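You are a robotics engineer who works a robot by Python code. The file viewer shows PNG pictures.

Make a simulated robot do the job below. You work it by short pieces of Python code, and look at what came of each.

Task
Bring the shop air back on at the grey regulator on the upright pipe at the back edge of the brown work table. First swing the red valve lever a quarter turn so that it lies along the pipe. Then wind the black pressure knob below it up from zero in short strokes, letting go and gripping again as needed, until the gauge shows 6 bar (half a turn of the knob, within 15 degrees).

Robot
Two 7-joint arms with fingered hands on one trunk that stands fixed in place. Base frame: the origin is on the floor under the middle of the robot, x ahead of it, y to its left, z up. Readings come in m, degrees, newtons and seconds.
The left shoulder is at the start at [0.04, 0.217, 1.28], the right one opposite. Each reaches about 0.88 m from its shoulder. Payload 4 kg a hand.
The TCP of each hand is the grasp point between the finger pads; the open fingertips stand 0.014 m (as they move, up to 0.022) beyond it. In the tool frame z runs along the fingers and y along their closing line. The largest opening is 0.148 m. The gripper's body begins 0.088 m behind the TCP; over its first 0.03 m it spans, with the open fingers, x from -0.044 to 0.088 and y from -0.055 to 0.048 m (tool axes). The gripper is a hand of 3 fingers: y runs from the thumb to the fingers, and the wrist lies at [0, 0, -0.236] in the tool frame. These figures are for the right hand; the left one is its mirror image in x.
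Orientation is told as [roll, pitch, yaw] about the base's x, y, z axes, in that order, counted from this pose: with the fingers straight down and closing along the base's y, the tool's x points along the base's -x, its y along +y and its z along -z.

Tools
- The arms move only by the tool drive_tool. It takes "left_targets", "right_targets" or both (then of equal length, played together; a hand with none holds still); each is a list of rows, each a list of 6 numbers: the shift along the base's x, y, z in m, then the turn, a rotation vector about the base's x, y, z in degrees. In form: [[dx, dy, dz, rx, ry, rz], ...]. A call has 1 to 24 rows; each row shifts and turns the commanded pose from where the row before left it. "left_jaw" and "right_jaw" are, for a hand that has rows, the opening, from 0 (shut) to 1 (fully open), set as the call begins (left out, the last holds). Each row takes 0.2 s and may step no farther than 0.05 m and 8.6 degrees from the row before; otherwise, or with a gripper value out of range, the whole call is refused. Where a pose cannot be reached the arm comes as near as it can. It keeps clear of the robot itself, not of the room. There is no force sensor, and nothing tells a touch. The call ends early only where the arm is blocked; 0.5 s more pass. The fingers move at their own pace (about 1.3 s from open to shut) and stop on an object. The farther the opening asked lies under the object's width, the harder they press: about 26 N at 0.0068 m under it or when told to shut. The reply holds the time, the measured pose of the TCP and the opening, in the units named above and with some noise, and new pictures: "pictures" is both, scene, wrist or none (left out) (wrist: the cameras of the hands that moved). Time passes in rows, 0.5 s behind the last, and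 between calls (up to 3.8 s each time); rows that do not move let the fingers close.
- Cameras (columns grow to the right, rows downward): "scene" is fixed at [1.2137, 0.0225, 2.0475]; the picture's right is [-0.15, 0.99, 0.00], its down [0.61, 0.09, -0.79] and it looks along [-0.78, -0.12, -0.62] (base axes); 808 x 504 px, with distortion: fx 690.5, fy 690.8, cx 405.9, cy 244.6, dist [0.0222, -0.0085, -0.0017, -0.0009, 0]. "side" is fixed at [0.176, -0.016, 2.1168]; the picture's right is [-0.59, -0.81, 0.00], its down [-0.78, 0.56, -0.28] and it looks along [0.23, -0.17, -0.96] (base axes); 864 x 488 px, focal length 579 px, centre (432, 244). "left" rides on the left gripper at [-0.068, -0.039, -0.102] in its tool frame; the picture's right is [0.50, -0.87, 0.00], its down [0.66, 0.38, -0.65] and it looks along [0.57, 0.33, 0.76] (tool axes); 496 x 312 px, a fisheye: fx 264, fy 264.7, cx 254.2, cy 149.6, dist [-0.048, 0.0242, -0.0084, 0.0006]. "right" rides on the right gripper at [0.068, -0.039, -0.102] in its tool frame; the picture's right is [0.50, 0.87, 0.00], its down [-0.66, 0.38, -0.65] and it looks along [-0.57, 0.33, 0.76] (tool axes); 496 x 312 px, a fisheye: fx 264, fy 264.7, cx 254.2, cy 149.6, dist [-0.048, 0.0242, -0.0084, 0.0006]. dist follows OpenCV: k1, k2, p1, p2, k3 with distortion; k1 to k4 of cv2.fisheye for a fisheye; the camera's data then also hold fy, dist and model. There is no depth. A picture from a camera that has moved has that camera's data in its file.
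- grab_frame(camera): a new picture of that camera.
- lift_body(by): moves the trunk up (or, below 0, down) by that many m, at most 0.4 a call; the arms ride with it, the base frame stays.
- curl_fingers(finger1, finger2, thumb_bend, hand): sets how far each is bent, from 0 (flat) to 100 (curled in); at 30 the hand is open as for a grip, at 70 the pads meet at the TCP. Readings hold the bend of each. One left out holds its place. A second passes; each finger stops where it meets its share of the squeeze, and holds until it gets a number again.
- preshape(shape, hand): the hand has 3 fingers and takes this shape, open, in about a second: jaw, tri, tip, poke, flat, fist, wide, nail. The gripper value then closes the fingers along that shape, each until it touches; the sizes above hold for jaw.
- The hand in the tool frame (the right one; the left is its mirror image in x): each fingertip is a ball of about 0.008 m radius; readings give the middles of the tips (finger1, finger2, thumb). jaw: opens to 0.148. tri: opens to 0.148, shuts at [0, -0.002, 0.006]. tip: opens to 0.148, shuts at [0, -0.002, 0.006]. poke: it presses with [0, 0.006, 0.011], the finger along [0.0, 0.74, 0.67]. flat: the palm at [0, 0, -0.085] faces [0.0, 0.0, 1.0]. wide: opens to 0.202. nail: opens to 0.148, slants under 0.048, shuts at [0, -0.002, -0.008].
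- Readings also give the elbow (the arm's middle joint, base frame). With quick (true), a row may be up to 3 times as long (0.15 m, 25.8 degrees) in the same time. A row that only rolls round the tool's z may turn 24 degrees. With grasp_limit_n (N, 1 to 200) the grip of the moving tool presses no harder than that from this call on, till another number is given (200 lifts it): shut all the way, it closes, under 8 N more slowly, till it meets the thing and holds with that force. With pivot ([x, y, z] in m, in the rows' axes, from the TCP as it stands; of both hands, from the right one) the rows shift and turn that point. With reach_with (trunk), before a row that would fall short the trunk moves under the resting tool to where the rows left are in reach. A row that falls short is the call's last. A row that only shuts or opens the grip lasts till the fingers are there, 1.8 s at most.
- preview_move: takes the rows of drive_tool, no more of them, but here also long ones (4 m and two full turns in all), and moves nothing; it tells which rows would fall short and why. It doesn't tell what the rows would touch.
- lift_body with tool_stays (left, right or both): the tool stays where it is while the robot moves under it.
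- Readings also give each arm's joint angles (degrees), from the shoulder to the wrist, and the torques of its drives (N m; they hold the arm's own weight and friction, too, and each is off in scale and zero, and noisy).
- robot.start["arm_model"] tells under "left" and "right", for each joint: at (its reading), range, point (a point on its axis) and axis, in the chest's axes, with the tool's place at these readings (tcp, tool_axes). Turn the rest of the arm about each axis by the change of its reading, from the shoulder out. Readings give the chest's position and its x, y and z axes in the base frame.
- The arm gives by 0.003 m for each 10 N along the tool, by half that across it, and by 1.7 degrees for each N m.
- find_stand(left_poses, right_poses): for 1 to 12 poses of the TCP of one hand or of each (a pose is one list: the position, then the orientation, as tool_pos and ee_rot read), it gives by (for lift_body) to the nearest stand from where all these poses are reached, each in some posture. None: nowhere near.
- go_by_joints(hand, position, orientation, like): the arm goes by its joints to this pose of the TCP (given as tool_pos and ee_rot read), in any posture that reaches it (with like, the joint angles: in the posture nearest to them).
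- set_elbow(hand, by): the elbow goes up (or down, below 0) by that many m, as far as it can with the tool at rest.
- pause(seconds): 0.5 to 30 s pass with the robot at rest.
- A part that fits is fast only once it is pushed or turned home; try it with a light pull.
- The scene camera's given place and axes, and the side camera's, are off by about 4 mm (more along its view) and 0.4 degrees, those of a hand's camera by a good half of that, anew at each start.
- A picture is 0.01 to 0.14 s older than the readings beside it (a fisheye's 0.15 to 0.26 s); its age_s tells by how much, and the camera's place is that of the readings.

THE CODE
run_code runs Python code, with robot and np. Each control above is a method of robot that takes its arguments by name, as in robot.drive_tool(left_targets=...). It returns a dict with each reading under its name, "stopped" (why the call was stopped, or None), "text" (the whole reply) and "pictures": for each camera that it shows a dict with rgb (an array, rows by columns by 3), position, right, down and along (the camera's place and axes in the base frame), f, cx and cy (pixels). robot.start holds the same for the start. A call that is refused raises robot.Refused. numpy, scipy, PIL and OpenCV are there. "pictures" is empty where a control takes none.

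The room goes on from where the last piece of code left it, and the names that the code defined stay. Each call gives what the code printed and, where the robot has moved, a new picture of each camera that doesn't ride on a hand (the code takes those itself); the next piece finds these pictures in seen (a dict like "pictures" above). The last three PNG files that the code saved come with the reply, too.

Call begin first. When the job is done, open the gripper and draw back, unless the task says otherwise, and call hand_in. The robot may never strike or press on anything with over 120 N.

Request:
begin()

```text
The code runs in /workdir/runs/start0.
clock: 0.0
left_tool_pos: [0.3119, 0.0341, 1.5274]
left_ee_rot: [0.0, 0.1, 0.0]
left_gripper_width: 0.1479
left_shape: jaw
left_bend: [30.0, 30.0, 30.0]
left_fingertips: [[-0.0716, 0.0412, 0.0057], [0.0713, 0.0409, 0.0056], [0.0001, -0.082, 0.0061]]
left_joint angles: [158.1, 7.9, -104.6, 63.0, -94.4, 157.4, -96.4]
left_joint torques: [11.82, 2.54, 3.67, -4.58, -0.03, -0.06, 0.06]
left_elbow: [0.1825, 0.238, 1.6155]
right_tool_pos: [0.3741, -0.2578, 1.4825]
right_ee_rot: [0.2, 0.0, -0.1]
right_gripper_width: 0.148
right_shape: jaw
right_bend: [30.0, 30.0, 30.0]
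right_fingertips: [[0.0707, 0.0414, 0.0054], [-0.0705, 0.0411, 0.006], [-0.0002, -0.0814, 0.0066]]
right_joint angles: [159.3, 32.3, -121.6, 74.9, -105.8, 156.1, 61.3]
right_joint torques: [10.91, -6.31, 2.85, -2.58, 0.02, 0.14, -0.05]
right_elbow: [0.168, -0.39, 1.578]
trunk travel left (down, up): [-0.45, 0.056]
chest position: [0.0038, -0.0017, 1.2808]
chest axes: [[1.0, -0.0002, -0.0032], [0.0002, 1.0, 0.001], [0.0031, -0.001, 1.0]]
at 0 s; pictures: scene, side
```

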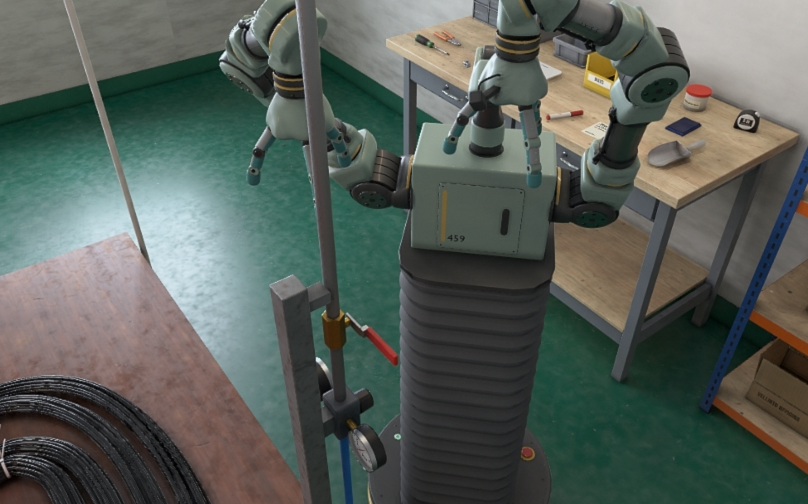

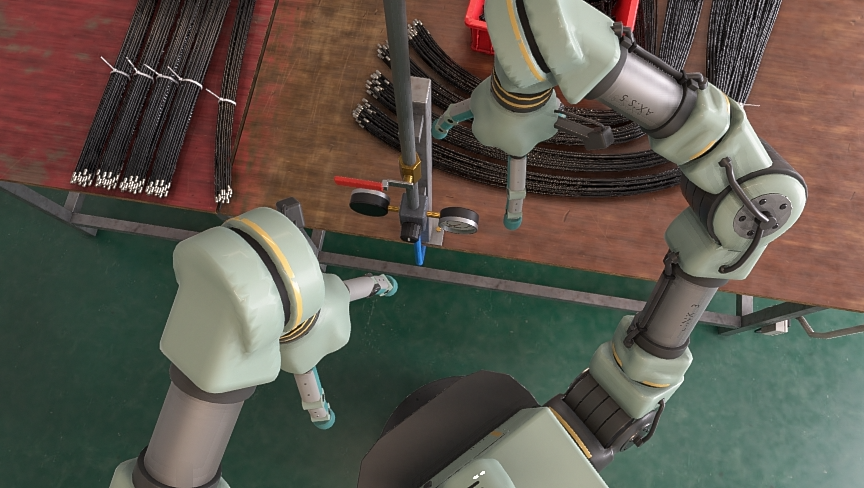

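```python
import numpy as np, cv2
from PIL import Image
S=robot.start
print(S.keys())
for k,v in S.items():
    if k not in('pictures','text'): print(k,v)
for k,p in S['pictures'].items():
    print(k,{a:b for a,b in p.items() if a!='rgb'})
def crop(p,box,s,name):
    im=Image.fromarray(p['rgb'] if isinstance(p,dict) else p).crop(box)
    im=im.resize((int(im.width*s),int(im.height*s)),Image.LANCZOS); im.save(name)
crop(S['pictures']['scene'],(250,260,430,504),4,'a.png')
crop(S['pictures']['side'],(320,120,500,290),5,'b.png')
```

```text
dict_keys(['stopped', 'text', 'clock', 'left_tool_pos', 'left_ee_rot', 'left_gripper_width', 'left_shape', 'left_bend', 'left_fingertips', 'left_joint angles', 'left_joint torques', 'left_elbow', 'right_tool_pos', 'right_ee_rot', 'right_gripper_width', 'right_shape', 'right_bend', 'right_fingertips', 'right_joint angles', 'right_joint torques', 'right_elbow', 'trunk travel left (down, up)', 'chest position', 'chest axes', 'pictures', 'arm_model'])
stopped None
clock 0.0
left_tool_pos [0.3119, 0.0341, 1.5274]
left_ee_rot [0.0, 0.1, 0.0]
left_gripper_width 0.1479
left_shape jaw
left_bend [30.0, 30.0, 30.0]
left_fingertips [[-0.0716, 0.0412, 0.0057], [0.0713, 0.0409, 0.0056], [0.0001, -0.082, 0.0061]]
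left_joint angles [158.1, 7.9, -104.6, 63.0, -94.4, 157.4, -96.4]
left_joint torques [11.82, 2.54, 3.67, -4.58, -0.03, -0.06, 0.06]
left_elbow [0.1825, 0.238, 1.6155]
right_tool_pos [0.3741, -0.2578, 1.4825]
right_ee_rot [0.2, 0.0, -0.1]
right_gripper_width 0.148
right_shape jaw
right_bend [30.0, 30.0, 30.0]
right_fingertips [[0.0707, 0.0414, 0.0054], [-0.0705, 0.0411, 0.006], [-0.0002, -0.0814, 0.0066]]
right_joint angles [159.3, 32.3, -121.6, 74.9, -105.8, 156.1, 61.3]
right_joint torques [10.91, -6.31, 2.85, -2.58, 0.02, 0.14, -0.05]
right_elbow [0.168, -0.39, 1.578]
trunk travel left (down, up) [-0.45, 0.056]
chest position [0.0038, -0.0017, 1.2808]
chest axes [[1.0, -0.0002, -0.0032], [0.0002, 1.0, 0.001], [0.0031, -0.001, 1.0]]
arm_model {'left': {'at': [158.06, 7.93, -104.64, 63.0, -94.44, 157.43, -96.36], 'range': [[-66.0, 170.0], [-23.0, 147.0], [-147.0, 147.0], [2.0, 144.0], [-164.0, 164.0], [-164.0, 164.0], [-172.0, 172.0]], 'point': [[0.036, 0.1477, 0.0008], [0.036, 0.2178, 0.0007], [0.0762, 0.233, 0.1015], [0.1787, 0.2397, 0.3376], [0.2219, 0.1862, 0.4014], [0.3013, 0.0369, 0.4855], [0.3016, 0.0368, 0.4305]], 'axis': [[0.0, -1.0, 0.001], [-0.9287, 0.0004, 0.3708], [-0.3672, -0.1388, -0.9197], [0.8856, 0.25, -0.3914], [-0.42, 0.7907, -0.4454], [-0.0984, 0.8612, 0.4987], [-0.0053, 0.0011, 1.0]], 'slides': [False, False, False, False, False, False, False], 'tcp': [0.3025, 0.0366, 0.2498], 'tool_axes': [[-1.0, 0.0002, -0.0053], [0.0002, 1.0, -0.0011], [0.0053, -0.0011, -1.0]]}, 'right': {'at': [159.33, 32.27, -121.55, 74.93, -105.83, 156.12, 61.28], 'range': [[-66.0, 170.0], [-23.0, 147.0], [-147.0, 147.0], [2.0, 144.0], [-164.0, 164.0], [-164.0, 164.0], [-172.0, 172.0]], 'point': [[0.036, -0.1451, 0.0011], [0.036, -0.2153, 0.0011], [0.0684, -0.2737, 0.088], [0.1636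, -0.3884, 0.2979], [0.2297, -0.3599, 0.3581], [0.3627, -0.2547, 0.4412], [0.363, -0.2546, 0.3862]], 'axis': [[0.0, -1.0, 0.001], [0.9367, -0.0003, -0.3501], [0.296, -0.5332, 0.7925], [-0.7004, 0.443, 0.5596], [0.7041, 0.5573, 0.4401], [0.4202, 0.7592, -0.4971], [0.0059, 0.0008, -1.0]], 'slides': [False, False, False, False, False, False, False], 'tcp': [0.3641, -0.2545, 0.2056], 'tool_axes': [[-1.0, 0.0015, -0.0059], [0.0015, 1.0, 0.0008], [0.0059, 0.0008, -1.0]]}}
scene {'position': array([1.2137, 0.0225, 2.0475]), 'right': array([-0.1515,  0.9885,  0.    ]), 'down': array([ 0.6081,  0.0932, -0.7884]), 'along': array([-0.7793, -0.1194, -0.6152]), 'f': 690.5, 'cx': 405.9, 'cy': 244.6, 'fy': 690.8, 'dist': array([ 0.0222, -0.0085, -0.0017, -0.0009,  0.    ]), 'model': 'radial', 'age_s': 0.118}
right {'position': array([ 0.306 , -0.2976,  1.5821]), 'right': array([-0.4979,  0.8673,  0.0014]), 'down': array([0.6565, 0.3759, 0.654 ]), 'along': array([ 0.5667,  0.3265, -0.7565]), 'f': 264.0, 'cx': 254.2, 'cy': 149.6, 'fy': 264.7, 'dist': array([-0.048 ,  0.0242, -0.0084,  0.0006]), 'model': 'fisheye', 'age_s': 0.199}
left {'position': array([ 0.3805, -0.0063,  1.6284]), 'right': array([-5.005e-01, -8.657e-01,  7.000e-04]), 'down': array([-0.6536,  0.3783,  0.6554]), 'along': array([-0.5677,  0.3276, -0.7553]), 'f': 264.0, 'cx': 254.2, 'cy': 149.6, 'fy': 264.7, 'dist': array([-0.048 ,  0.0242, -0.0084,  0.0006]), 'model': 'fisheye', 'age_s': 0.224}
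side {'position': array([ 0.176 , -0.016 ,  2.1168]), 'right': array([-0.5875, -0.8092,  0.    ]), 'down': array([-0.7761,  0.5635, -0.2831]), 'along': array([ 0.2291, -0.1663, -0.9591]), 'f': 579.4, 'cx': 432.0, 'cy': 244.0, 'age_s': 0.059}
at 0 s; pictures: a.png, b.png
```

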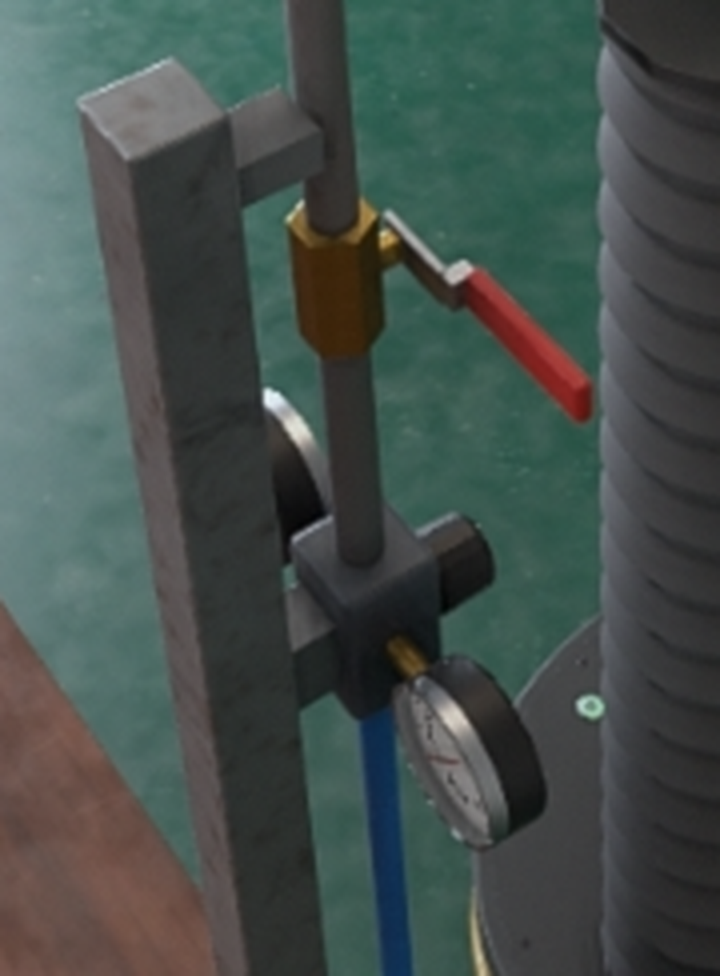

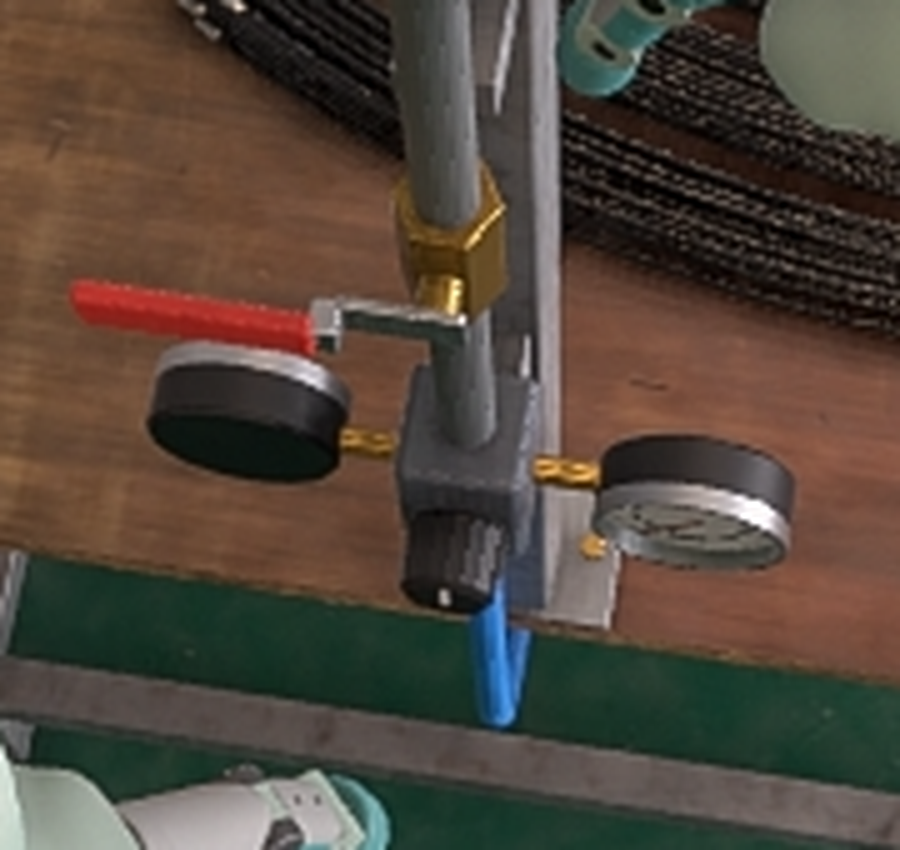

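```python
from scipy.spatial.transform import Rotation as Rot
from scipy.optimize import least_squares
np.set_printoptions(precision=4,suppress=True,linewidth=160)
def K(p): return np.array([[p['f'],0,p['cx']],[0,p.get('fy',p['f']),p['cy']],[0,0,1.]])
def ray(p,uv):
    uv=np.array(uv,float).reshape(1,1,2)
    m=p.get('model')
    if m=='fisheye': n=cv2.fisheye.undistortPoints(uv,K(p),np.array(p['dist'],float))[0,0]
    elif m=='radial': n=cv2.undistortPoints(uv,K(p),np.array(p['dist'],float))[0,0]
    else: n=np.array([(uv[0,0,0]-p['cx'])/p['f'],(uv[0,0,1]-p['cy'])/p['f']])
    d=n[0]*np.array(p['right'])+n[1]*np.array(p['down'])+np.array(p['along'])
    return np.array(p['position']),d/np.linalg.norm(d)
def proj(p,X):
    X=np.atleast_2d(np.array(X,float))-np.array(p['position'])
    C=np.stack([X@np.array(p[k]) for k in('right','down','along')],1)
    m=p.get('model')
    if m=='fisheye':
        r=np.hypot(C[:,0],C[:,1]); th=np.arctan2(r,C[:,2]); k=p['dist']
        td=th*(1+k[0]*th**2+k[1]*th**4+k[2]*th**6+k[3]*th**8)
        return np.stack([p['f']*td*C[:,0]/r+p['cx'],p['fy']*td*C[:,1]/r+p['cy']],1)
    d=np.array(p.get('dist',np.zeros(5)),float)
    return cv2.projectPoints(C.reshape(-1,1,3),np.zeros(3),np.zeros(3),K(p),d)[0].reshape(-1,2)
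def tri(obs):
    A=np.zeros((3,3));b=np.zeros(3);R=[]
    for p,uv in obs:
        o,d=ray(p,uv);M=np.eye(3)-np.outer(d,d);A+=M;b+=M@o;R.append((o,M))
    X=np.linalg.solve(A,b)
    return X,np.array([np.linalg.norm(M@(X-o)) for o,M in R])
sc=S['pictures']['scene'];sd=S['pictures']['side']
a=lambda u,v:(250+u/4-.5,260+v/4-.5); b=lambda u,v:(320+u/5-.5,120+v/5-.5)
P={'tip':(a(585,400),b(74,300)),'redstart':(a(472,282),b(312,335)),'pivot':(a(400,238),b(440,322)),'knobend':(a(478,550),b(446,585)),
'regtop':(a(360,555),b(467,432)),'valvetop':(a(332,222),b(447,212)),'gaugeL':(a(470,750),b(250,410)),'nipL':(a(408,657),b(368,440))}
for k,(u,v) in P.items(): print(k,*tri([(sc,u),(sd,v)]))
Image.fromarray(np.vstack([S['pictures']['left']['rgb'],S['pictures']['right']['rgb']])).resize((992,1248),Image.LANCZOS).save('a.png')
```

```text
tip [ 0.5396 -0.0964  1.3032] [0.0008 0.0008]
redstart [ 0.4876 -0.1482  1.3038] [0.0008 0.0008]
pivot [ 0.4683 -0.181   1.3037] [0.0016 0.0016]
knobend [ 0.4536 -0.1617  1.1064] [0.0034 0.0034]
regtop [ 0.4882 -0.2004  1.1365] [0.0002 0.0002]
valvetop [ 0.4875 -0.1999  1.3272] [0.0001 0.0001]
gaugeL [ 0.5528 -0.144   1.1043] [0.0019 0.0019]
nipL [ 0.5158 -0.1747  1.1094] [0.0008 0.0008]
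at 0 s; pictures: a.png
```

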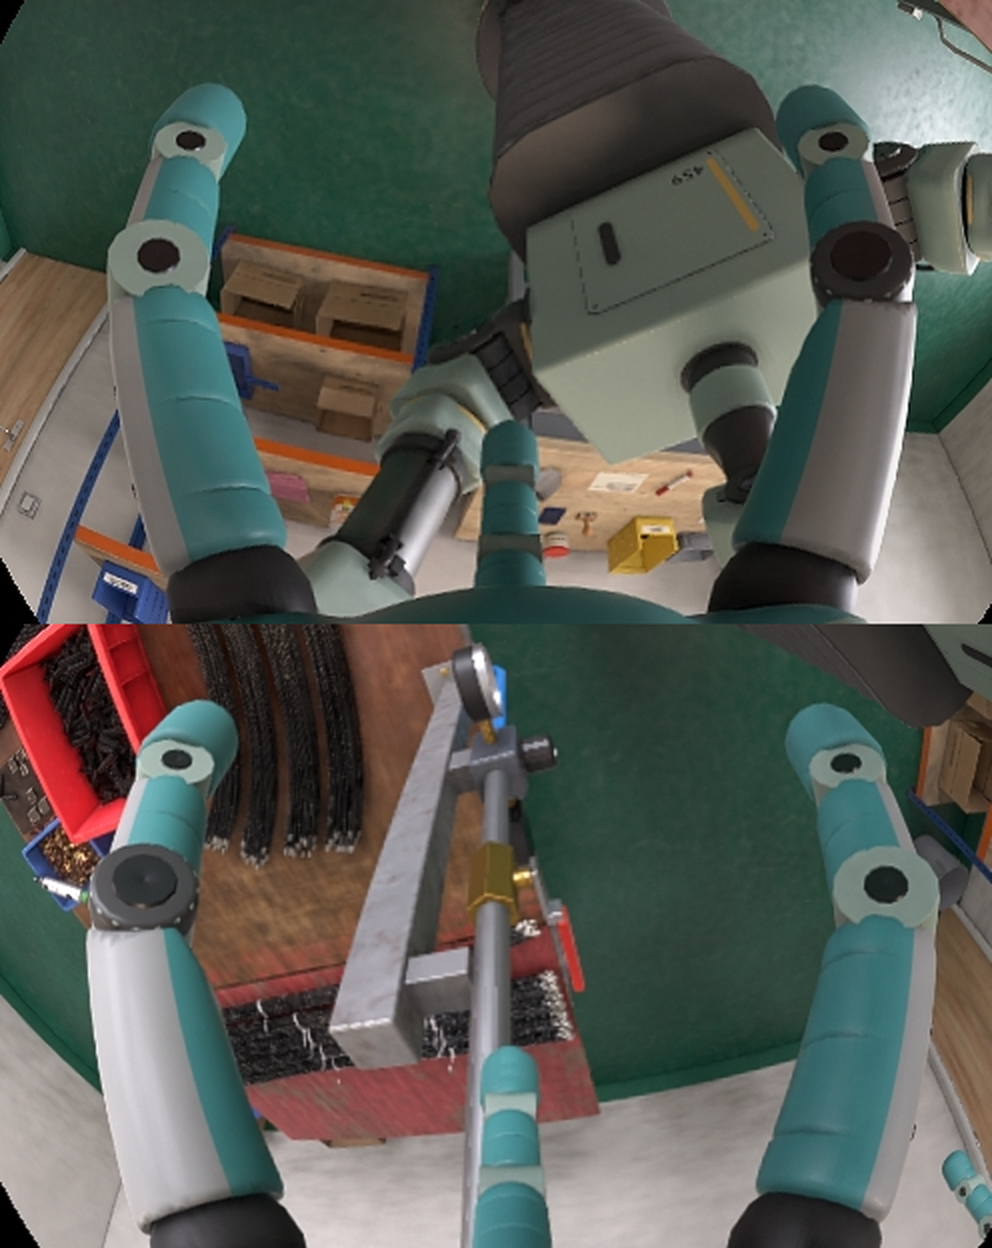

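```python
R0=np.diag([-1.,1,-1])
def Rof(rpy): return Rot.from_euler('xyz',rpy,degrees=True).as_matrix()@R0
def rpy(R): return Rot.from_matrix(R@R0.T).as_euler('xyz',degrees=True)
AM=S['arm_model']
last=S
def fk(h,q,st=None):
    st=st or last
    m=AM[h];R=np.eye(3);t=np.zeros(3);pts=[]
    for i in range(7):
        ax=np.array(m['axis'][i]);ax=ax/np.linalg.norm(ax);p=np.array(m['point'][i])
        pts.append(R@p+t)
        Ri=Rot.from_rotvec(ax*np.radians(q[i]-m['at'][i])).as_matrix()
        t=t+R@(p-Ri@p);R=R@Ri
    C=np.array(st['chest axes']).T;c=np.array(st['chest position'])
    return C@(R@np.array(m['tcp'])+t)+c, C@R@np.array(m['tool_axes']).T, np.array([C@p+c for p in pts])
def ik(h,p,R,q0,w=0.002,dz=0):
    rg=np.array(AM[h]['range']);lo=rg[:,0]+3;hi=rg[:,1]-3
    q0=np.clip(q0,lo+.1,hi-.1)
    def f(q):
        a,b,_=fk(h,q);return np.r_[(a+[0,0,dz]-p)*100,Rot.from_matrix(b@R.T).as_rotvec()*20,(q-q0)*w]
    r=least_squares(f,q0,bounds=(lo,hi));return r.x,np.linalg.norm(r.fun[:6])
print(fk('left',S['left_joint angles'])[:2]); print(fk('right',S['right_joint angles']))
Z=np.array([0,0,1.])
az=np.radians(134); n=np.array([np.cos(az),np.sin(az),0]); u=np.cross(n,Z); print(n,u)
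P0=np.array([0.488,-0.200,0])
def W(a,b,z): return P0+a*u+b*n+z*Z
def L(X): X=np.array(X)-P0; return np.stack([X@u,X@n,X@Z],-1)
def Rtool(roll):
    # z=-n ; roll 0: y (thumb->fingers) up ; positive roll about tool z (clockwise as seen from the hand)
    z=-n;y=Z;x=np.cross(y,z);return np.c_[x,y,z]@Rot.from_euler('z',roll,degrees=True).as_matrix()
rng=np.random.default_rng(0)
for name,p in (('lever',W(.075,.04,1.304)),('knob',W(0,.044,1.106))):
  for k in range(10):
    rg=np.array(AM['left']['range']);q0=rng.uniform(rg[:,0],rg[:,1])
    q,e=ik('left',p,Rtool(0),q0,w=1e-4)
    if e<.05: print(name,q.round(0),fk('left',q)[2][3])
crop(S['pictures']['right'],(170,0,330,230),5,'a.png')
```

```text
(array([0.3067, 0.0343, 1.5298]), array([[-1.    ,  0.0025,  0.0029],
       [ 0.0025,  1.    , -0.0001],
       [-0.0028, -0.0001, -1.    ]]))
(array([ 0.3687, -0.2568,  1.4847]), array([[-1.    ,  0.0028,  0.002 ],
       [ 0.0028,  1.    ,  0.0026],
       [-0.0019,  0.0026, -1.    ]]), array([[ 0.0398, -0.1468,  1.2816],
       [ 0.0398, -0.217 ,  1.2816],
       [ 0.0725, -0.2756,  1.3683],
       [ 0.1684, -0.3906,  1.5776],
       [ 0.2348, -0.3623,  1.6376],
       [ 0.3682, -0.2574,  1.7203],
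       [ 0.3683, -0.2572,  1.6653]]))
[-0.6947  0.7193  0.    ] [ 0.7193  0.6947 -0.    ]
lever [ 83.  21. -77. 126.  27. -70.  95.] [0.3891 0.3203 1.2435]
lever [ 39. -20. -20. 126.  47. -97.  25.] [0.2765 0.0812 1.0364]
knob [ 17.  -1. -47. 121.  13. -51.  25.] [0.1656 0.1847 0.9388]
knob [  2. -20. -29. 121.  34. -57. -14.] [0.0787 0.0772 0.9447]
knob [  68.   13. -104.  121.   -8.  -78.  116.] [0.3732 0.267  1.1381]
knob [  9. -10. -39. 121.  23. -52.   6.] [0.1214 0.1371 0.9332]
at 0 s; pictures: a.png
```

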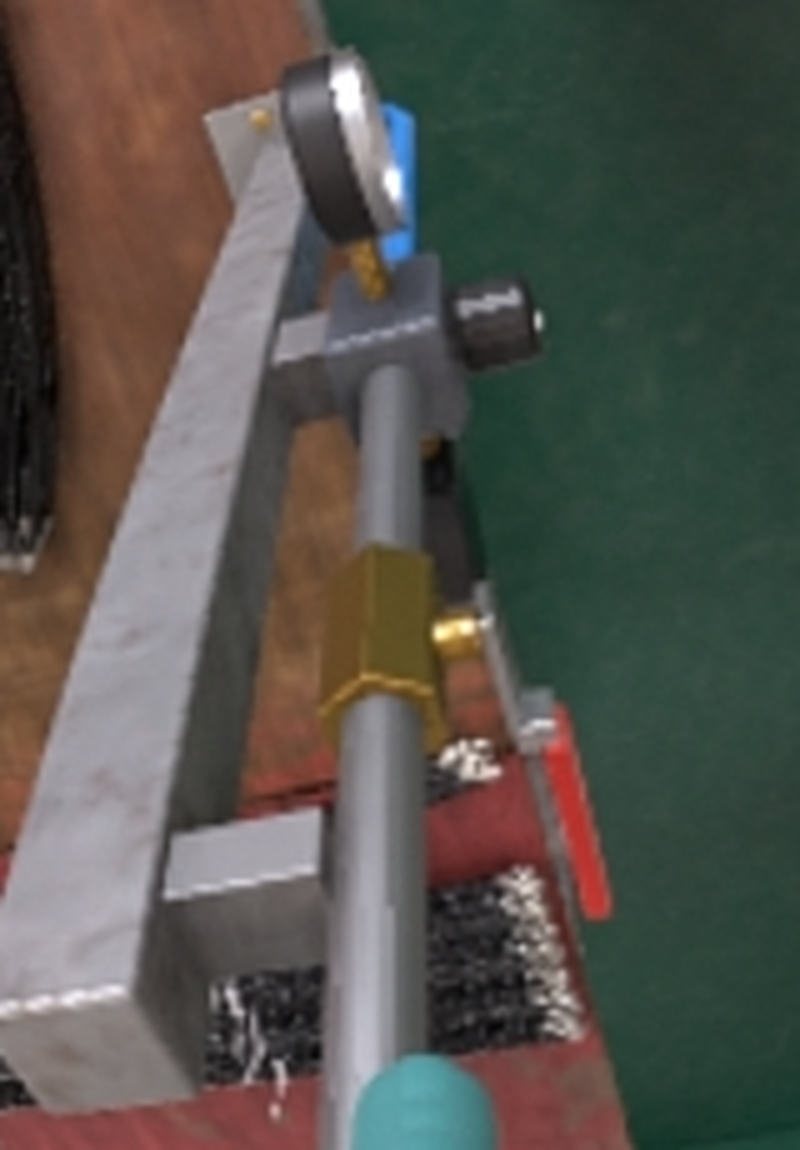

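```python
def pose(h,st=None):
    st=st or last
    return np.array(st[h+'_tool_pos']),Rof(st[h+'_ee_rot'])
def rows_to(p0,Ra,p1,Rb,dl=0.03,da=6):
    rv=Rot.from_matrix(Rb@Ra.T).as_rotvec(degrees=True);d=p1-p0
    N=int(max(1,np.ceil(np.linalg.norm(d)/dl),np.ceil(np.linalg.norm(rv)/da)))
    return [list(map(float,np.r_[d/N,rv/N]))]*N
p0,Ra=pose('left')
pv=W(.12,.13,1.33); print(pv,rpy(Rtool(0)))
for roll in (0,-90,90,180):
    R=Rtool(roll)
    rv=Rot.from_matrix(R@Ra.T).as_rotvec(degrees=True)
    print(roll,rv,np.linalg.norm(rv))
    for q0 in ([83,21,-77,126,27,-70,95],[110,21,-90,120,-130,80,-85]):
        q,e=ik('left',pv,R,np.array(q0,float));print('  ',q.round(0),round(e,3),fk('left',q)[2][3])
r=robot.preview_move(left_targets=rows_to(p0,Ra,pv,Rtool(0),.05,8));print(r['text'])
```

```text
[ 0.484  -0.0231  1.33  ] [  90.    0. -136.]
0 [  40.9304 -101.5613 -101.5613] 149.34753637471766
   [ 87.  38. -74. 139.  34. -66.  95.] 0.0 [0.3452 0.4185 1.2722]
   [  62.   27.  -39.  136. -161.   74. -162.] 1.908 [0.3448 0.3664 1.1448]
-90 [-35.9898 -84.7866 -35.927 ] 98.86748396316075
   [ 66.  28. -47. 139.  50. -78. 162.] 0.002 [0.3515 0.3685 1.1634]
   [  62.   27.  -39.  136. -161.   74.  -72.] 1.906 [0.3448 0.3661 1.1445]
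90 [-100.0819   42.4822  100.2567] 147.89361791871622
   [ 115.   37. -109.  139.   14.  -61.   38.] 0.001 [0.3217 0.4156 1.4044]
   [ 138.   35. -119.  131. -161.   35. -169.] 6.489 [0.2617 0.4016 1.5068]
180 [-85.1255 -34.4794  34.4794] 98.10206139918013
   [ 142.   20. -144.  139.   -4.  -72.   -7.] 0.002 [0.2756 0.3248 1.5403]
   [  62.   27.  -39.  136. -161.   74.   17.] 1.904 [0.3448 0.3657 1.1439]
left hand would fall short: row 16, 17, 18, 19 (row 16: joint 4, 5 at its end (1 is at the shoulder); short by 0.013 m and 8.0 degrees; another posture of the arm reaches the last pose; with reach_with the robot looks for a place from which the rows are in reach)
left fingertips at the last pose, as now bent (base frame): [[0.436, -0.075, 1.371], [0.539, 0.023, 1.371], [0.488, -0.026, 1.248]]
at 0 s; pictures: scene, side
```

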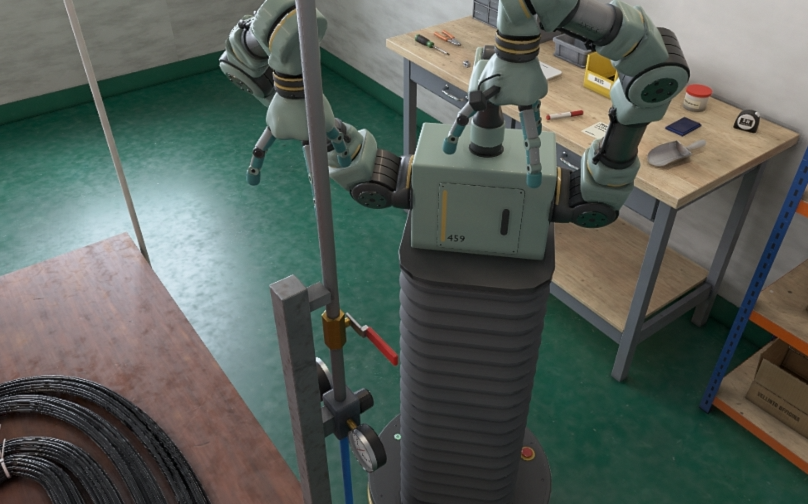

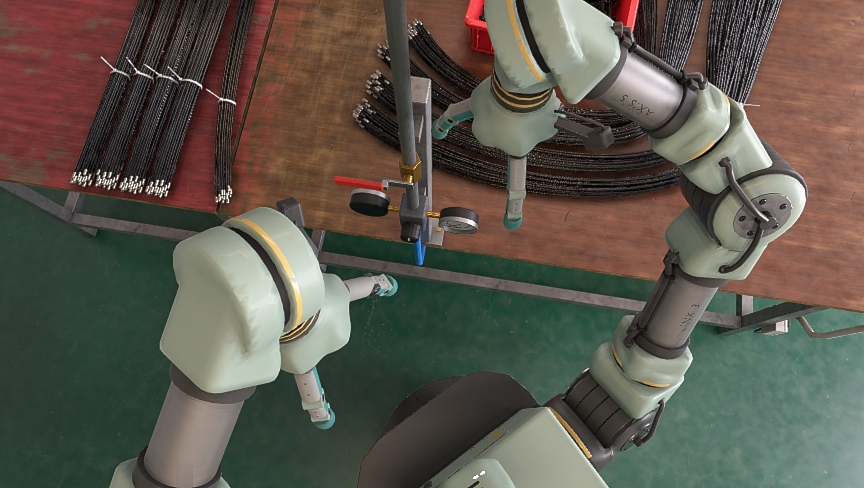

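```python
def upd(r):
    global last
    last=r
    if r.get('stopped'): print('STOPPED',r['stopped'])
    return r
def show(h='left',r=None):
    r=r or last
    p,R=pose(h,r)
    print(h,'L',L(p),'rpy',r[h+'_ee_rot'],'w',r[h+'_gripper_width'],'bend',r[h+'_bend'],'\n  q',r[h+'_joint angles'],'tau',r[h+'_joint torques'],'t',r['clock'])
cmd={'left':pose('left'),'right':pose('right')}
def move(h,p,R=None,dl=.025,da=6,jaw=None,pics=None,prev=True,**kw):
    p0,Ra=cmd[h]; R=Ra if R is None else R
    rows=rows_to(p0,Ra,np.array(p,float),R,dl,da)
    for i in range(0,len(rows),24):
        a={h+'_targets':rows[i:i+24]}
        if prev:
            t=robot.preview_move(**a)['text']
            if 'would fall short' in t: print(t); raise RuntimeError('short')
        if jaw is not None: a[h+'_jaw']=jaw
        if pics: a['pictures']=pics
        r=upd(robot.drive_tool(**a,**kw))
        if r['stopped']:
            cmd[h]=pose(h); print(r['text']); raise RuntimeError('stopped')
    cmd[h]=(np.array(p,float),R)
    return r
move('right',[0.32,-0.42,1.48]);show('right')
move('left',[0.42,0.25,1.50]);show('left')
pa=W(.35,.15,1.45);Rg=Rtool(180)
q,e=ik('left',pa,Rg,np.array([90,30,-80,110,20,-70,-85.]));print(q,e,fk('left',q)[2][3])
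q0=np.array(last['left_joint angles'])
for s in np.linspace(0,1,9): print(fk('left',q0+(q-q0)*s)[0])
```

```text
right hand would fall short: row 5, 6, 7 (row 5: joint 1, 6 at its end (1 is at the shoulder); short by 0.014 m and 0.0 degrees; another posture of the arm reaches the last pose; with reach_with the robot looks for a place from which the rows are in reach)
right fingertips at the last pose, as now bent (base frame): [[0.247, -0.377, 1.474], [0.389, -0.377, 1.474], [0.318, -0.5, 1.474]]
Traceback (most recent call last):
  File "code5", line 27, in <module>
    move('right',[0.32,-0.42,1.48]);show('right')
    ~~~~^^^^^^^^^^^^^^^^^^^^^^^^^^^
  File "code5", line 19, in move
    if 'would fall short' in t: print(t); raise RuntimeError('short')
                                          ^^^^^^^^^^^^^^^^^^^^^^^^^^^
RuntimeError: short
at 0 s; pictures: scene, side
```

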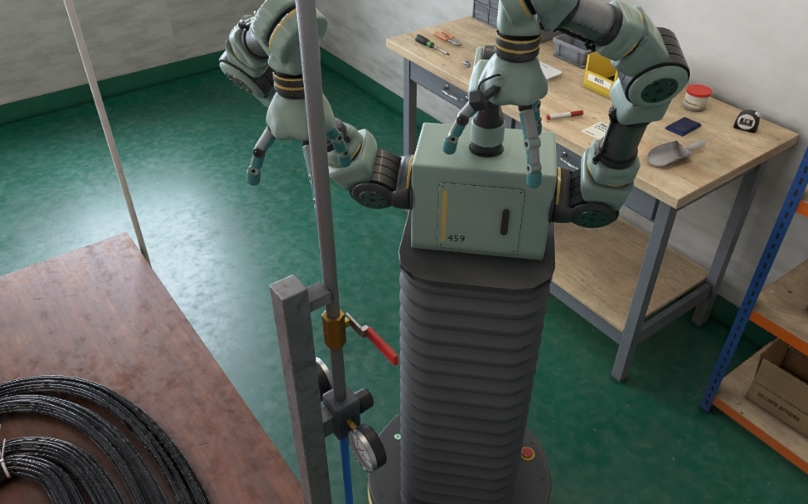

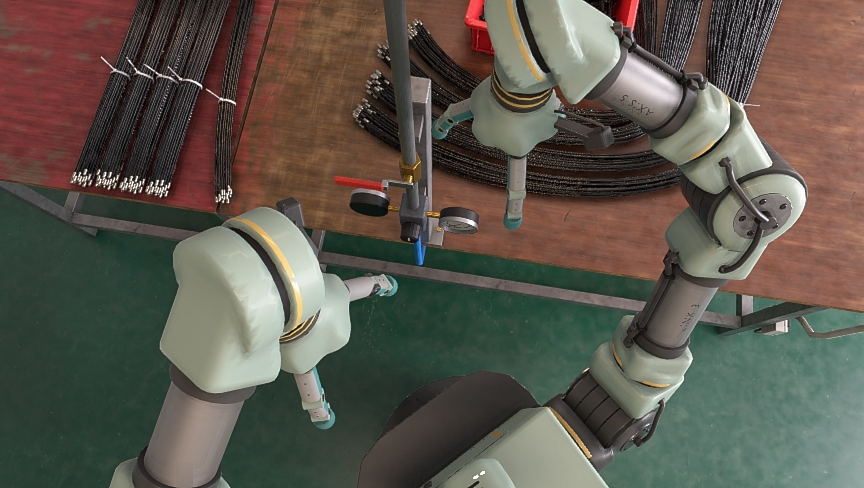

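```python
move('right',[0.33,-0.35,1.33]);show('right')
move('left',[0.42,0.20,1.42]);show('left')
pa=W(.35,.15,1.42);Rg=Rtool(180)
q,e=ik('left',pa,Rg,np.array([90,30,-80,110,20,-70,-85.]));print(q,e,fk('left',q)[2][3])
q0=np.array(last['left_joint angles'])
for s in np.linspace(0,1,9): print(fk('left',q0+(q-q0)*s)[0])
g=robot.grab_frame(camera='right');print(g.keys())
```

```text
right L [-0.2179  0.0061  1.3302] rpy [0.2, 0.1, -0.1] w 0.148 bend [30.0, 30.0, 30.0] 
  q [152.3, 61.6, -112.7, 110.2, -108.5, 144.1, 83.2] tau [8.63, -10.95, 4.15, -1.61, 0.15, 0.08, 0.0] t 3.1
left L [0.2282 0.3346 1.4206] rpy [0.1, 0.1, 0.0] w 0.1479 bend [30.0, 30.0, 30.0] 
  q [145.7, 30.9, -108.8, 80.5, -100.2, 141.1, -95.4] tau [16.8, -4.09, 5.94, -3.86, -0.01, 0.06, 0.03] t 6.2
[  79.4468   46.7448  -45.4877   99.5327   94.0429  -43.5466 -164.4294] 0.005397287010171564 [0.3046 0.4686 1.2522]
[0.4144 0.2009 1.4227]
[0.416  0.1201 1.4053]
[0.4014 0.0413 1.4338]
[ 0.3973 -0.0021  1.5061]
[0.4301 0.0054 1.5871]
[0.5016 0.0512 1.6296]
[0.5839 0.1049 1.6058]
[0.6374 0.1401 1.5243]
[0.6356 0.151  1.42  ]
dict_keys(['stopped', 'text', 'taken', 'pictures'])
at 6 s; pictures: scene, side
```

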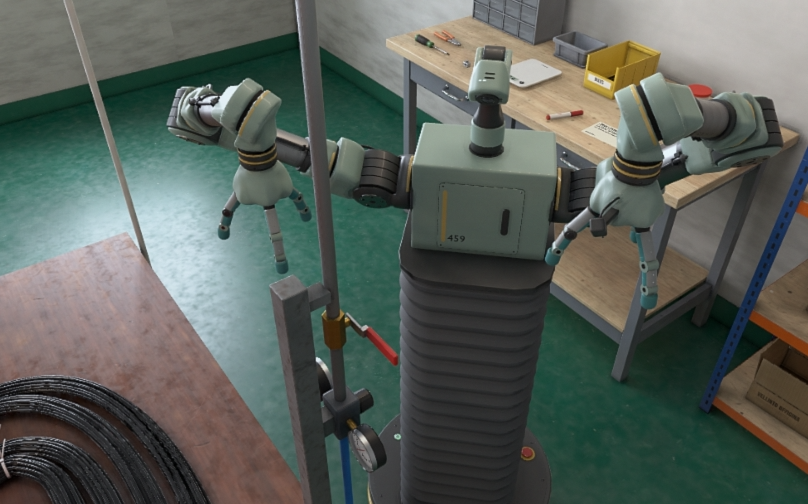

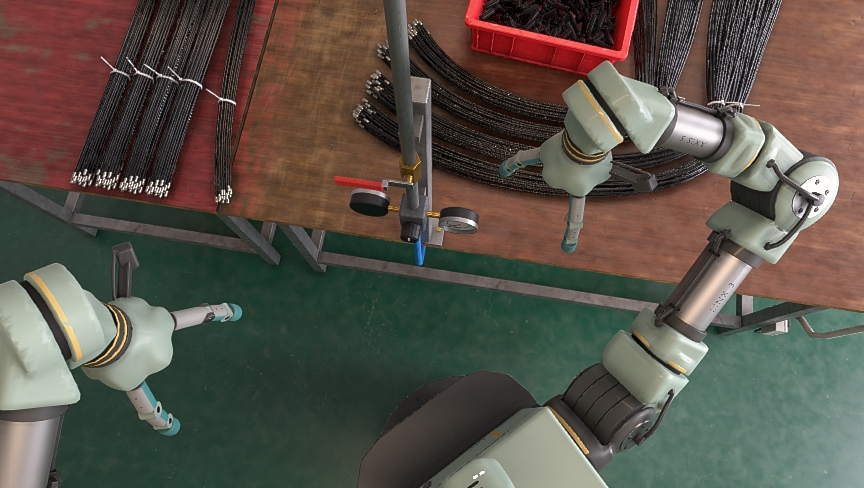

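```python
def ik_el(h,p,R,q0,ez):
    rg=np.array(AM[h]['range']);lo=rg[:,0]+1;hi=rg[:,1]-1
    def f(q):
        a,b,pt=fk(h,q);return np.r_[(a-p)*100,Rot.from_matrix(b@R.T).as_rotvec()*20,(pt[3][2]-ez)*10]
    r=least_squares(f,np.clip(q0,lo+.1,hi-.1),bounds=(lo,hi));return r.x,np.linalg.norm(r.fun[:6])
for name,p,roll in (('stage',W(.3,.1,1.36),180),('prelever',W(.08,.11,1.304),180),('lever',W(.08,.04,1.304),180),('leverdown',W(0,.04,1.224),90),('back',W(0,.11,1.224),90),('preknob',W(0,.11,1.106),180),('knob',W(0,.044,1.106),180)):
    q=np.array([83,21,-77,126,27,-70,-85.])
    for ez in (1.35,1.25,1.15,1.05):
        q,e=ik_el('left',p,Rtool(roll),q,ez);print(name,q.round(0),round(e,2),fk('left',q)[2][3])
Image.fromarray(g['pictures']['right']['rgb']).resize((992,624),Image.LANCZOS).save('a.png')
```

```text
stage [106.  48. -98. 106.  19. -13. -91.] 0.0 [0.297  0.4685 1.35  ]
stage [  81.   45.  -61.  106.   66.  -31. -143.] 0.0 [0.3164 0.4552 1.25  ]
stage [  62.   29.  -26.  106.   77.  -60. -157.] 0.0 [0.3405 0.3804 1.15  ]
stage [  56.    4.    2.  106.   80.  -94. -165.] 0.07 [0.3591 0.2414 1.1029]
prelever [103.  30. -99. 140.  21. -74. -58.] 0.0 [0.3634 0.3737 1.35  ]
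prelever [ 84.  29. -77. 140.  31. -76. -81.] 0.0 [0.3709 0.3704 1.25  ]
prelever [  65.   22.  -55.  140.   41.  -83. -102.] 0.0 [0.3627 0.3302 1.15  ]
prelever [  47.    3.  -31.  140.   53.  -98. -128.] 0.0 [0.3244 0.219  1.05  ]
lever [102.  22. -99. 126.  18. -66. -60.] 0.0 [0.3817 0.3281 1.35  ]
lever [ 84.  22. -78. 126.  27. -68. -84.] 0.0 [0.388  0.3259 1.25  ]
lever [  66.   15.  -57.  126.   36.  -74. -109.] 0.0 [0.3749 0.2861 1.15  ]
lever [  47.   -6.  -31.  126.   45.  -88. -140.] 0.0 [0.3195 0.165  1.05  ]
leverdown [ 103.    6. -115.  129.   16.  -92.   55.] 0.0 [0.399  0.2255 1.35  ]
leverdown [ 86.  11. -98. 129.  15. -86.  30.] 0.0 [0.4026 0.2554 1.25  ]
leverdown [ 68.  10. -81. 129.  16. -82.   5.] 0.0 [0.3798 0.2545 1.15  ]
leverdown [ 49.   4. -62. 129.  20. -79. -23.] 0.0 [0.3244 0.2151 1.05  ]
back [ 103.    9. -118.  143.   20. -107.   60.] 0.0 [0.3978 0.2478 1.35  ]
back [  86.   15. -101.  143.   18. -100.   35.] 0.0 [0.3987 0.2823 1.25  ]
back [ 68.  16. -84. 143.  19. -94.  11.] 0.0 [0.3748 0.2863 1.15  ]
back [ 49.  10. -65. 143.  23. -91. -15.] 0.0 [0.322  0.2543 1.05  ]
preknob [ 101.   -9. -146.  133.   19. -128.    4.] 0.06 [0.3965 0.1465 1.3223]
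preknob [  88.    5. -132.  133.    3. -111.  -26.] 0.0 [0.4043 0.2299 1.25  ]
preknob [  70.   17. -112.  133.   -7.  -91.  -57.] 0.0 [0.373  0.2946 1.15  ]
preknob [ 49.  20. -89. 133.  -9. -74. -87.] 0.0 [0.3067 0.316  1.05  ]
knob [ 105.  -15. -146.  121.   18. -113.    5.] 0.0 [0.3828 0.109  1.3479]
knob [  88.    3. -126.  121.    1.  -95.  -32.] 0.0 [0.4045 0.2134 1.25  ]
knob [  70.   12. -106.  121.   -7.  -80.  -60.] 0.0 [0.3787 0.2637 1.15  ]
knob [ 50.  14. -84. 121.  -8. -65. -91.] 0.0 [0.3187 0.2738 1.05  ]
at 6 s; pictures: a.png
```

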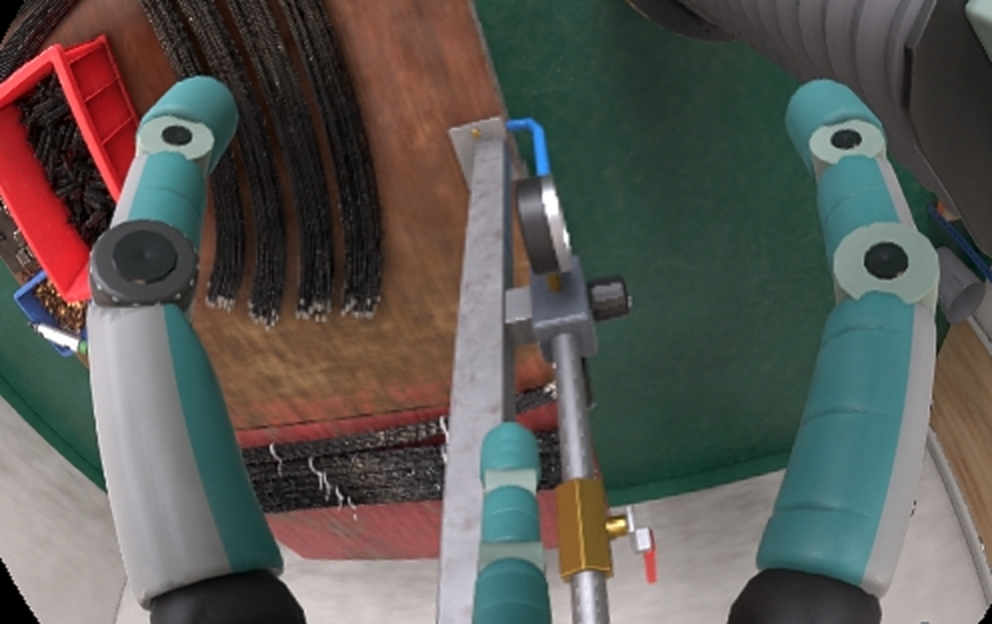

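```python
pa=W(.36,.20,1.40);Rg=Rtool(180)
q,e=ik_el('left',pa,Rg,np.array([106,48,-98,106,19,-13,-91.]),1.38);print(pa,q,e,fk('left',q)[2][3])
pa=W(.32,.19,1.40)
q,e=ik_el('left',pa,Rg,np.array([106,48,-98,106,19,-13,-91.]),1.38);print(pa,q,e,fk('left',q)[2][3])
q0=np.array(last['left_joint angles'])
for s in np.linspace(0,1,9):
    x=fk('left',q0+(q-q0)*s)[0];print(x,np.hypot(*(x-P0)[:2]).round(3))
```

```text
[0.608  0.1939 1.4   ] [ 122.8112   60.8188 -112.7986  104.3961   -9.3935    6.629   -67.3744] 2.970272799733316e-13 [0.2157 0.5227 1.38  ]
[0.5862 0.159  1.4   ] [ 121.6734   60.1687 -109.3972  111.8067   52.5739   -4.6454 -123.052 ] 6.18689521470985e-13 [0.2202 0.5201 1.38  ]
[0.4144 0.2009 1.4227] 0.408
[0.4165 0.1689 1.3971] 0.376
[0.4124 0.1261 1.3888] 0.335
[0.4098 0.0851 1.4029] 0.296
[0.4197 0.0586 1.434 ] 0.267
[0.4494 0.0549 1.4668] 0.258
[0.4967 0.0752 1.4809] 0.275
[0.5489 0.1135 1.4601] 0.319
[0.5862 0.159  1.4   ] 0.372
at 6 s; pictures: none, as the robot has not moved
```

```python
q=np.array([108,58,-100,108,15,-40,-70.])
pa,Rg,pts=fk('left',q);print(pa,L(pa),Rg[:,2],pts[3])
ds=[]
for s in np.linspace(0,1,9):
    x=fk('left',q0+(q-q0)*s)[0];ds.append(np.hypot(*(x-P0)[:2]));print(x,ds[-1].round(3))
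if min(ds)>.22:
    r=upd(robot.go_by_joints(hand='left',position=list(map(float,pa)),orientation=list(map(float,rpy(Rg))),like=list(map(float,q))))
    print(r['text']);cmd['left']=pose('left')
```

```text
[0.6786 0.2594 1.38  ] [0.4563 0.1981 1.38  ] [ 0.9622 -0.2572  0.0894] [0.2489 0.5114 1.3428]
[0.4144 0.2009 1.4227] 0.408
[0.4498 0.1732 1.3902] 0.375
[0.4764 0.1294 1.3734] 0.33
[0.4987 0.0864 1.3789] 0.287
[0.5255 0.0615 1.4027] 0.264
[0.563  0.0671 1.4306] 0.277
[0.6092 0.1067 1.444 ] 0.33
[0.653  0.1747 1.4282] 0.409
[0.6786 0.2594 1.38  ] 0.497
clock: 11.1
left_tool_pos: [0.6776, 0.2594, 1.3789]
left_ee_rot: [-95.0, 5.8, 74.6]
left_gripper_width: 0.1479
left_shape: jaw
left_bend: [30.0, 30.0, 30.0]
left_fingertips: [[-0.0716, 0.0412, 0.0057], [0.0713, 0.0409, 0.0056], [0.0001, -0.082, 0.0061]]
left_joint angles: [134.0, 50.3, -138.2, 109.2, -3.8, -42.8, -32.5]
left_joint torques: [18.91, -7.88, 8.39, -3.2, -0.5, -0.56, 0.04]
left_elbow: [0.2358, 0.4868, 1.4398]
right_tool_pos: [0.326, -0.3475, 1.3298]
right_ee_rot: [0.2, 0.1, -0.1]
right_gripper_width: 0.148
right_shape: jaw
right_bend: [30.0, 30.0, 30.0]
right_fingertips: [[0.0707, 0.0414, 0.0054], [-0.0705, 0.0411, 0.006], [-0.0002, -0.0814, 0.0066]]
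right_joint angles: [152.5, 61.8, -112.8, 110.4, -108.6, 144.2, 83.1]
right_joint torques: [8.61, -10.12, 4.09, -1.59, 0.01, 0.08, 0.02]
right_elbow: [0.1396, -0.526, 1.4537]
trunk travel left (down, up): [-0.45, 0.056]
chest position: [0.0042, 0.0007, 1.282]
chest axes: [[1.0, 0.0, -0.0035], [0.0, 1.0, 0.0003], [0.0035, -0.0003, 1.0]]
at 11 s; pictures: scene, side
```

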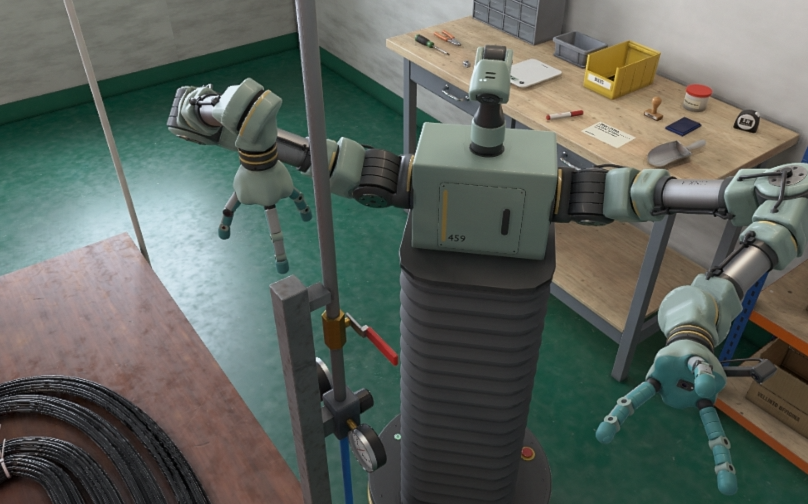

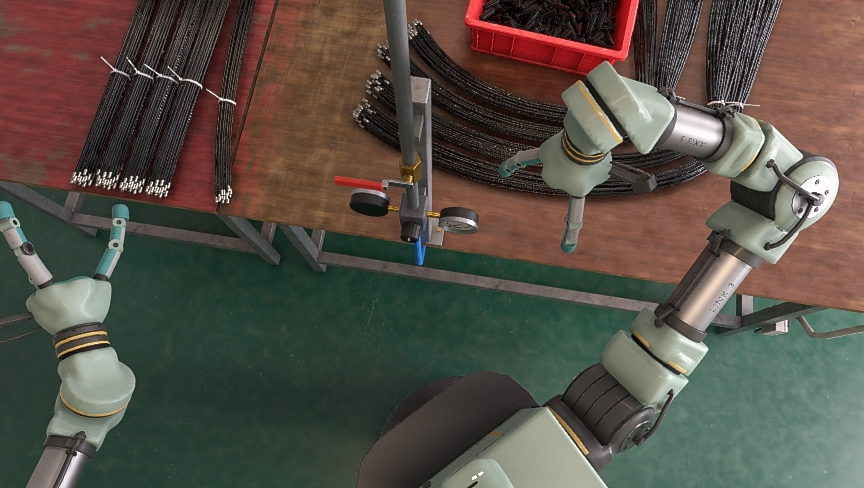

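```python
r=upd(robot.set_elbow(hand='left',by=-0.15));show();print(r['left_elbow']);
move('left',W(.16,.12,1.33),Rtool(180));show();print(last['left_elbow'])
def grab(c):
    return robot.grab_frame(camera=c)['pictures'][c]
def save(p,name,s=2): 
    im=Image.fromarray(p['rgb']);im.resize((int(im.width*s),int(im.height*s)),Image.LANCZOS).save(name)
V={}
V['l1']=grab('left');save(V['l1'],'a.png',2.5)
```

```text
left L [0.4568 0.1985 1.3797] rpy [-95.0, 5.8, 74.7] w 0.1479 bend [30.0, 30.0, 30.0] 
  q [91.7, 58.2, -75.6, 108.8, 28.4, -43.3, -90.6] tau [18.61, -1.42, 9.72, -0.18, -0.57, -0.02, 0.0] t 13.2
[0.2562, 0.5133, 1.2916]
left L [0.1593 0.1186 1.3294] rpy [-90.0, 0.3, 44.1] w 0.1479 bend [30.0, 30.0, 30.0] 
  q [90.9, 42.7, -78.2, 133.3, 31.2, -53.6, -87.2] tau [19.16, -0.96, 8.35, -1.02, -0.7, -0.01, 0.02] t 16.4
[0.3284, 0.4445, 1.2874]
at 16 s; pictures: scene, side, a.png
```

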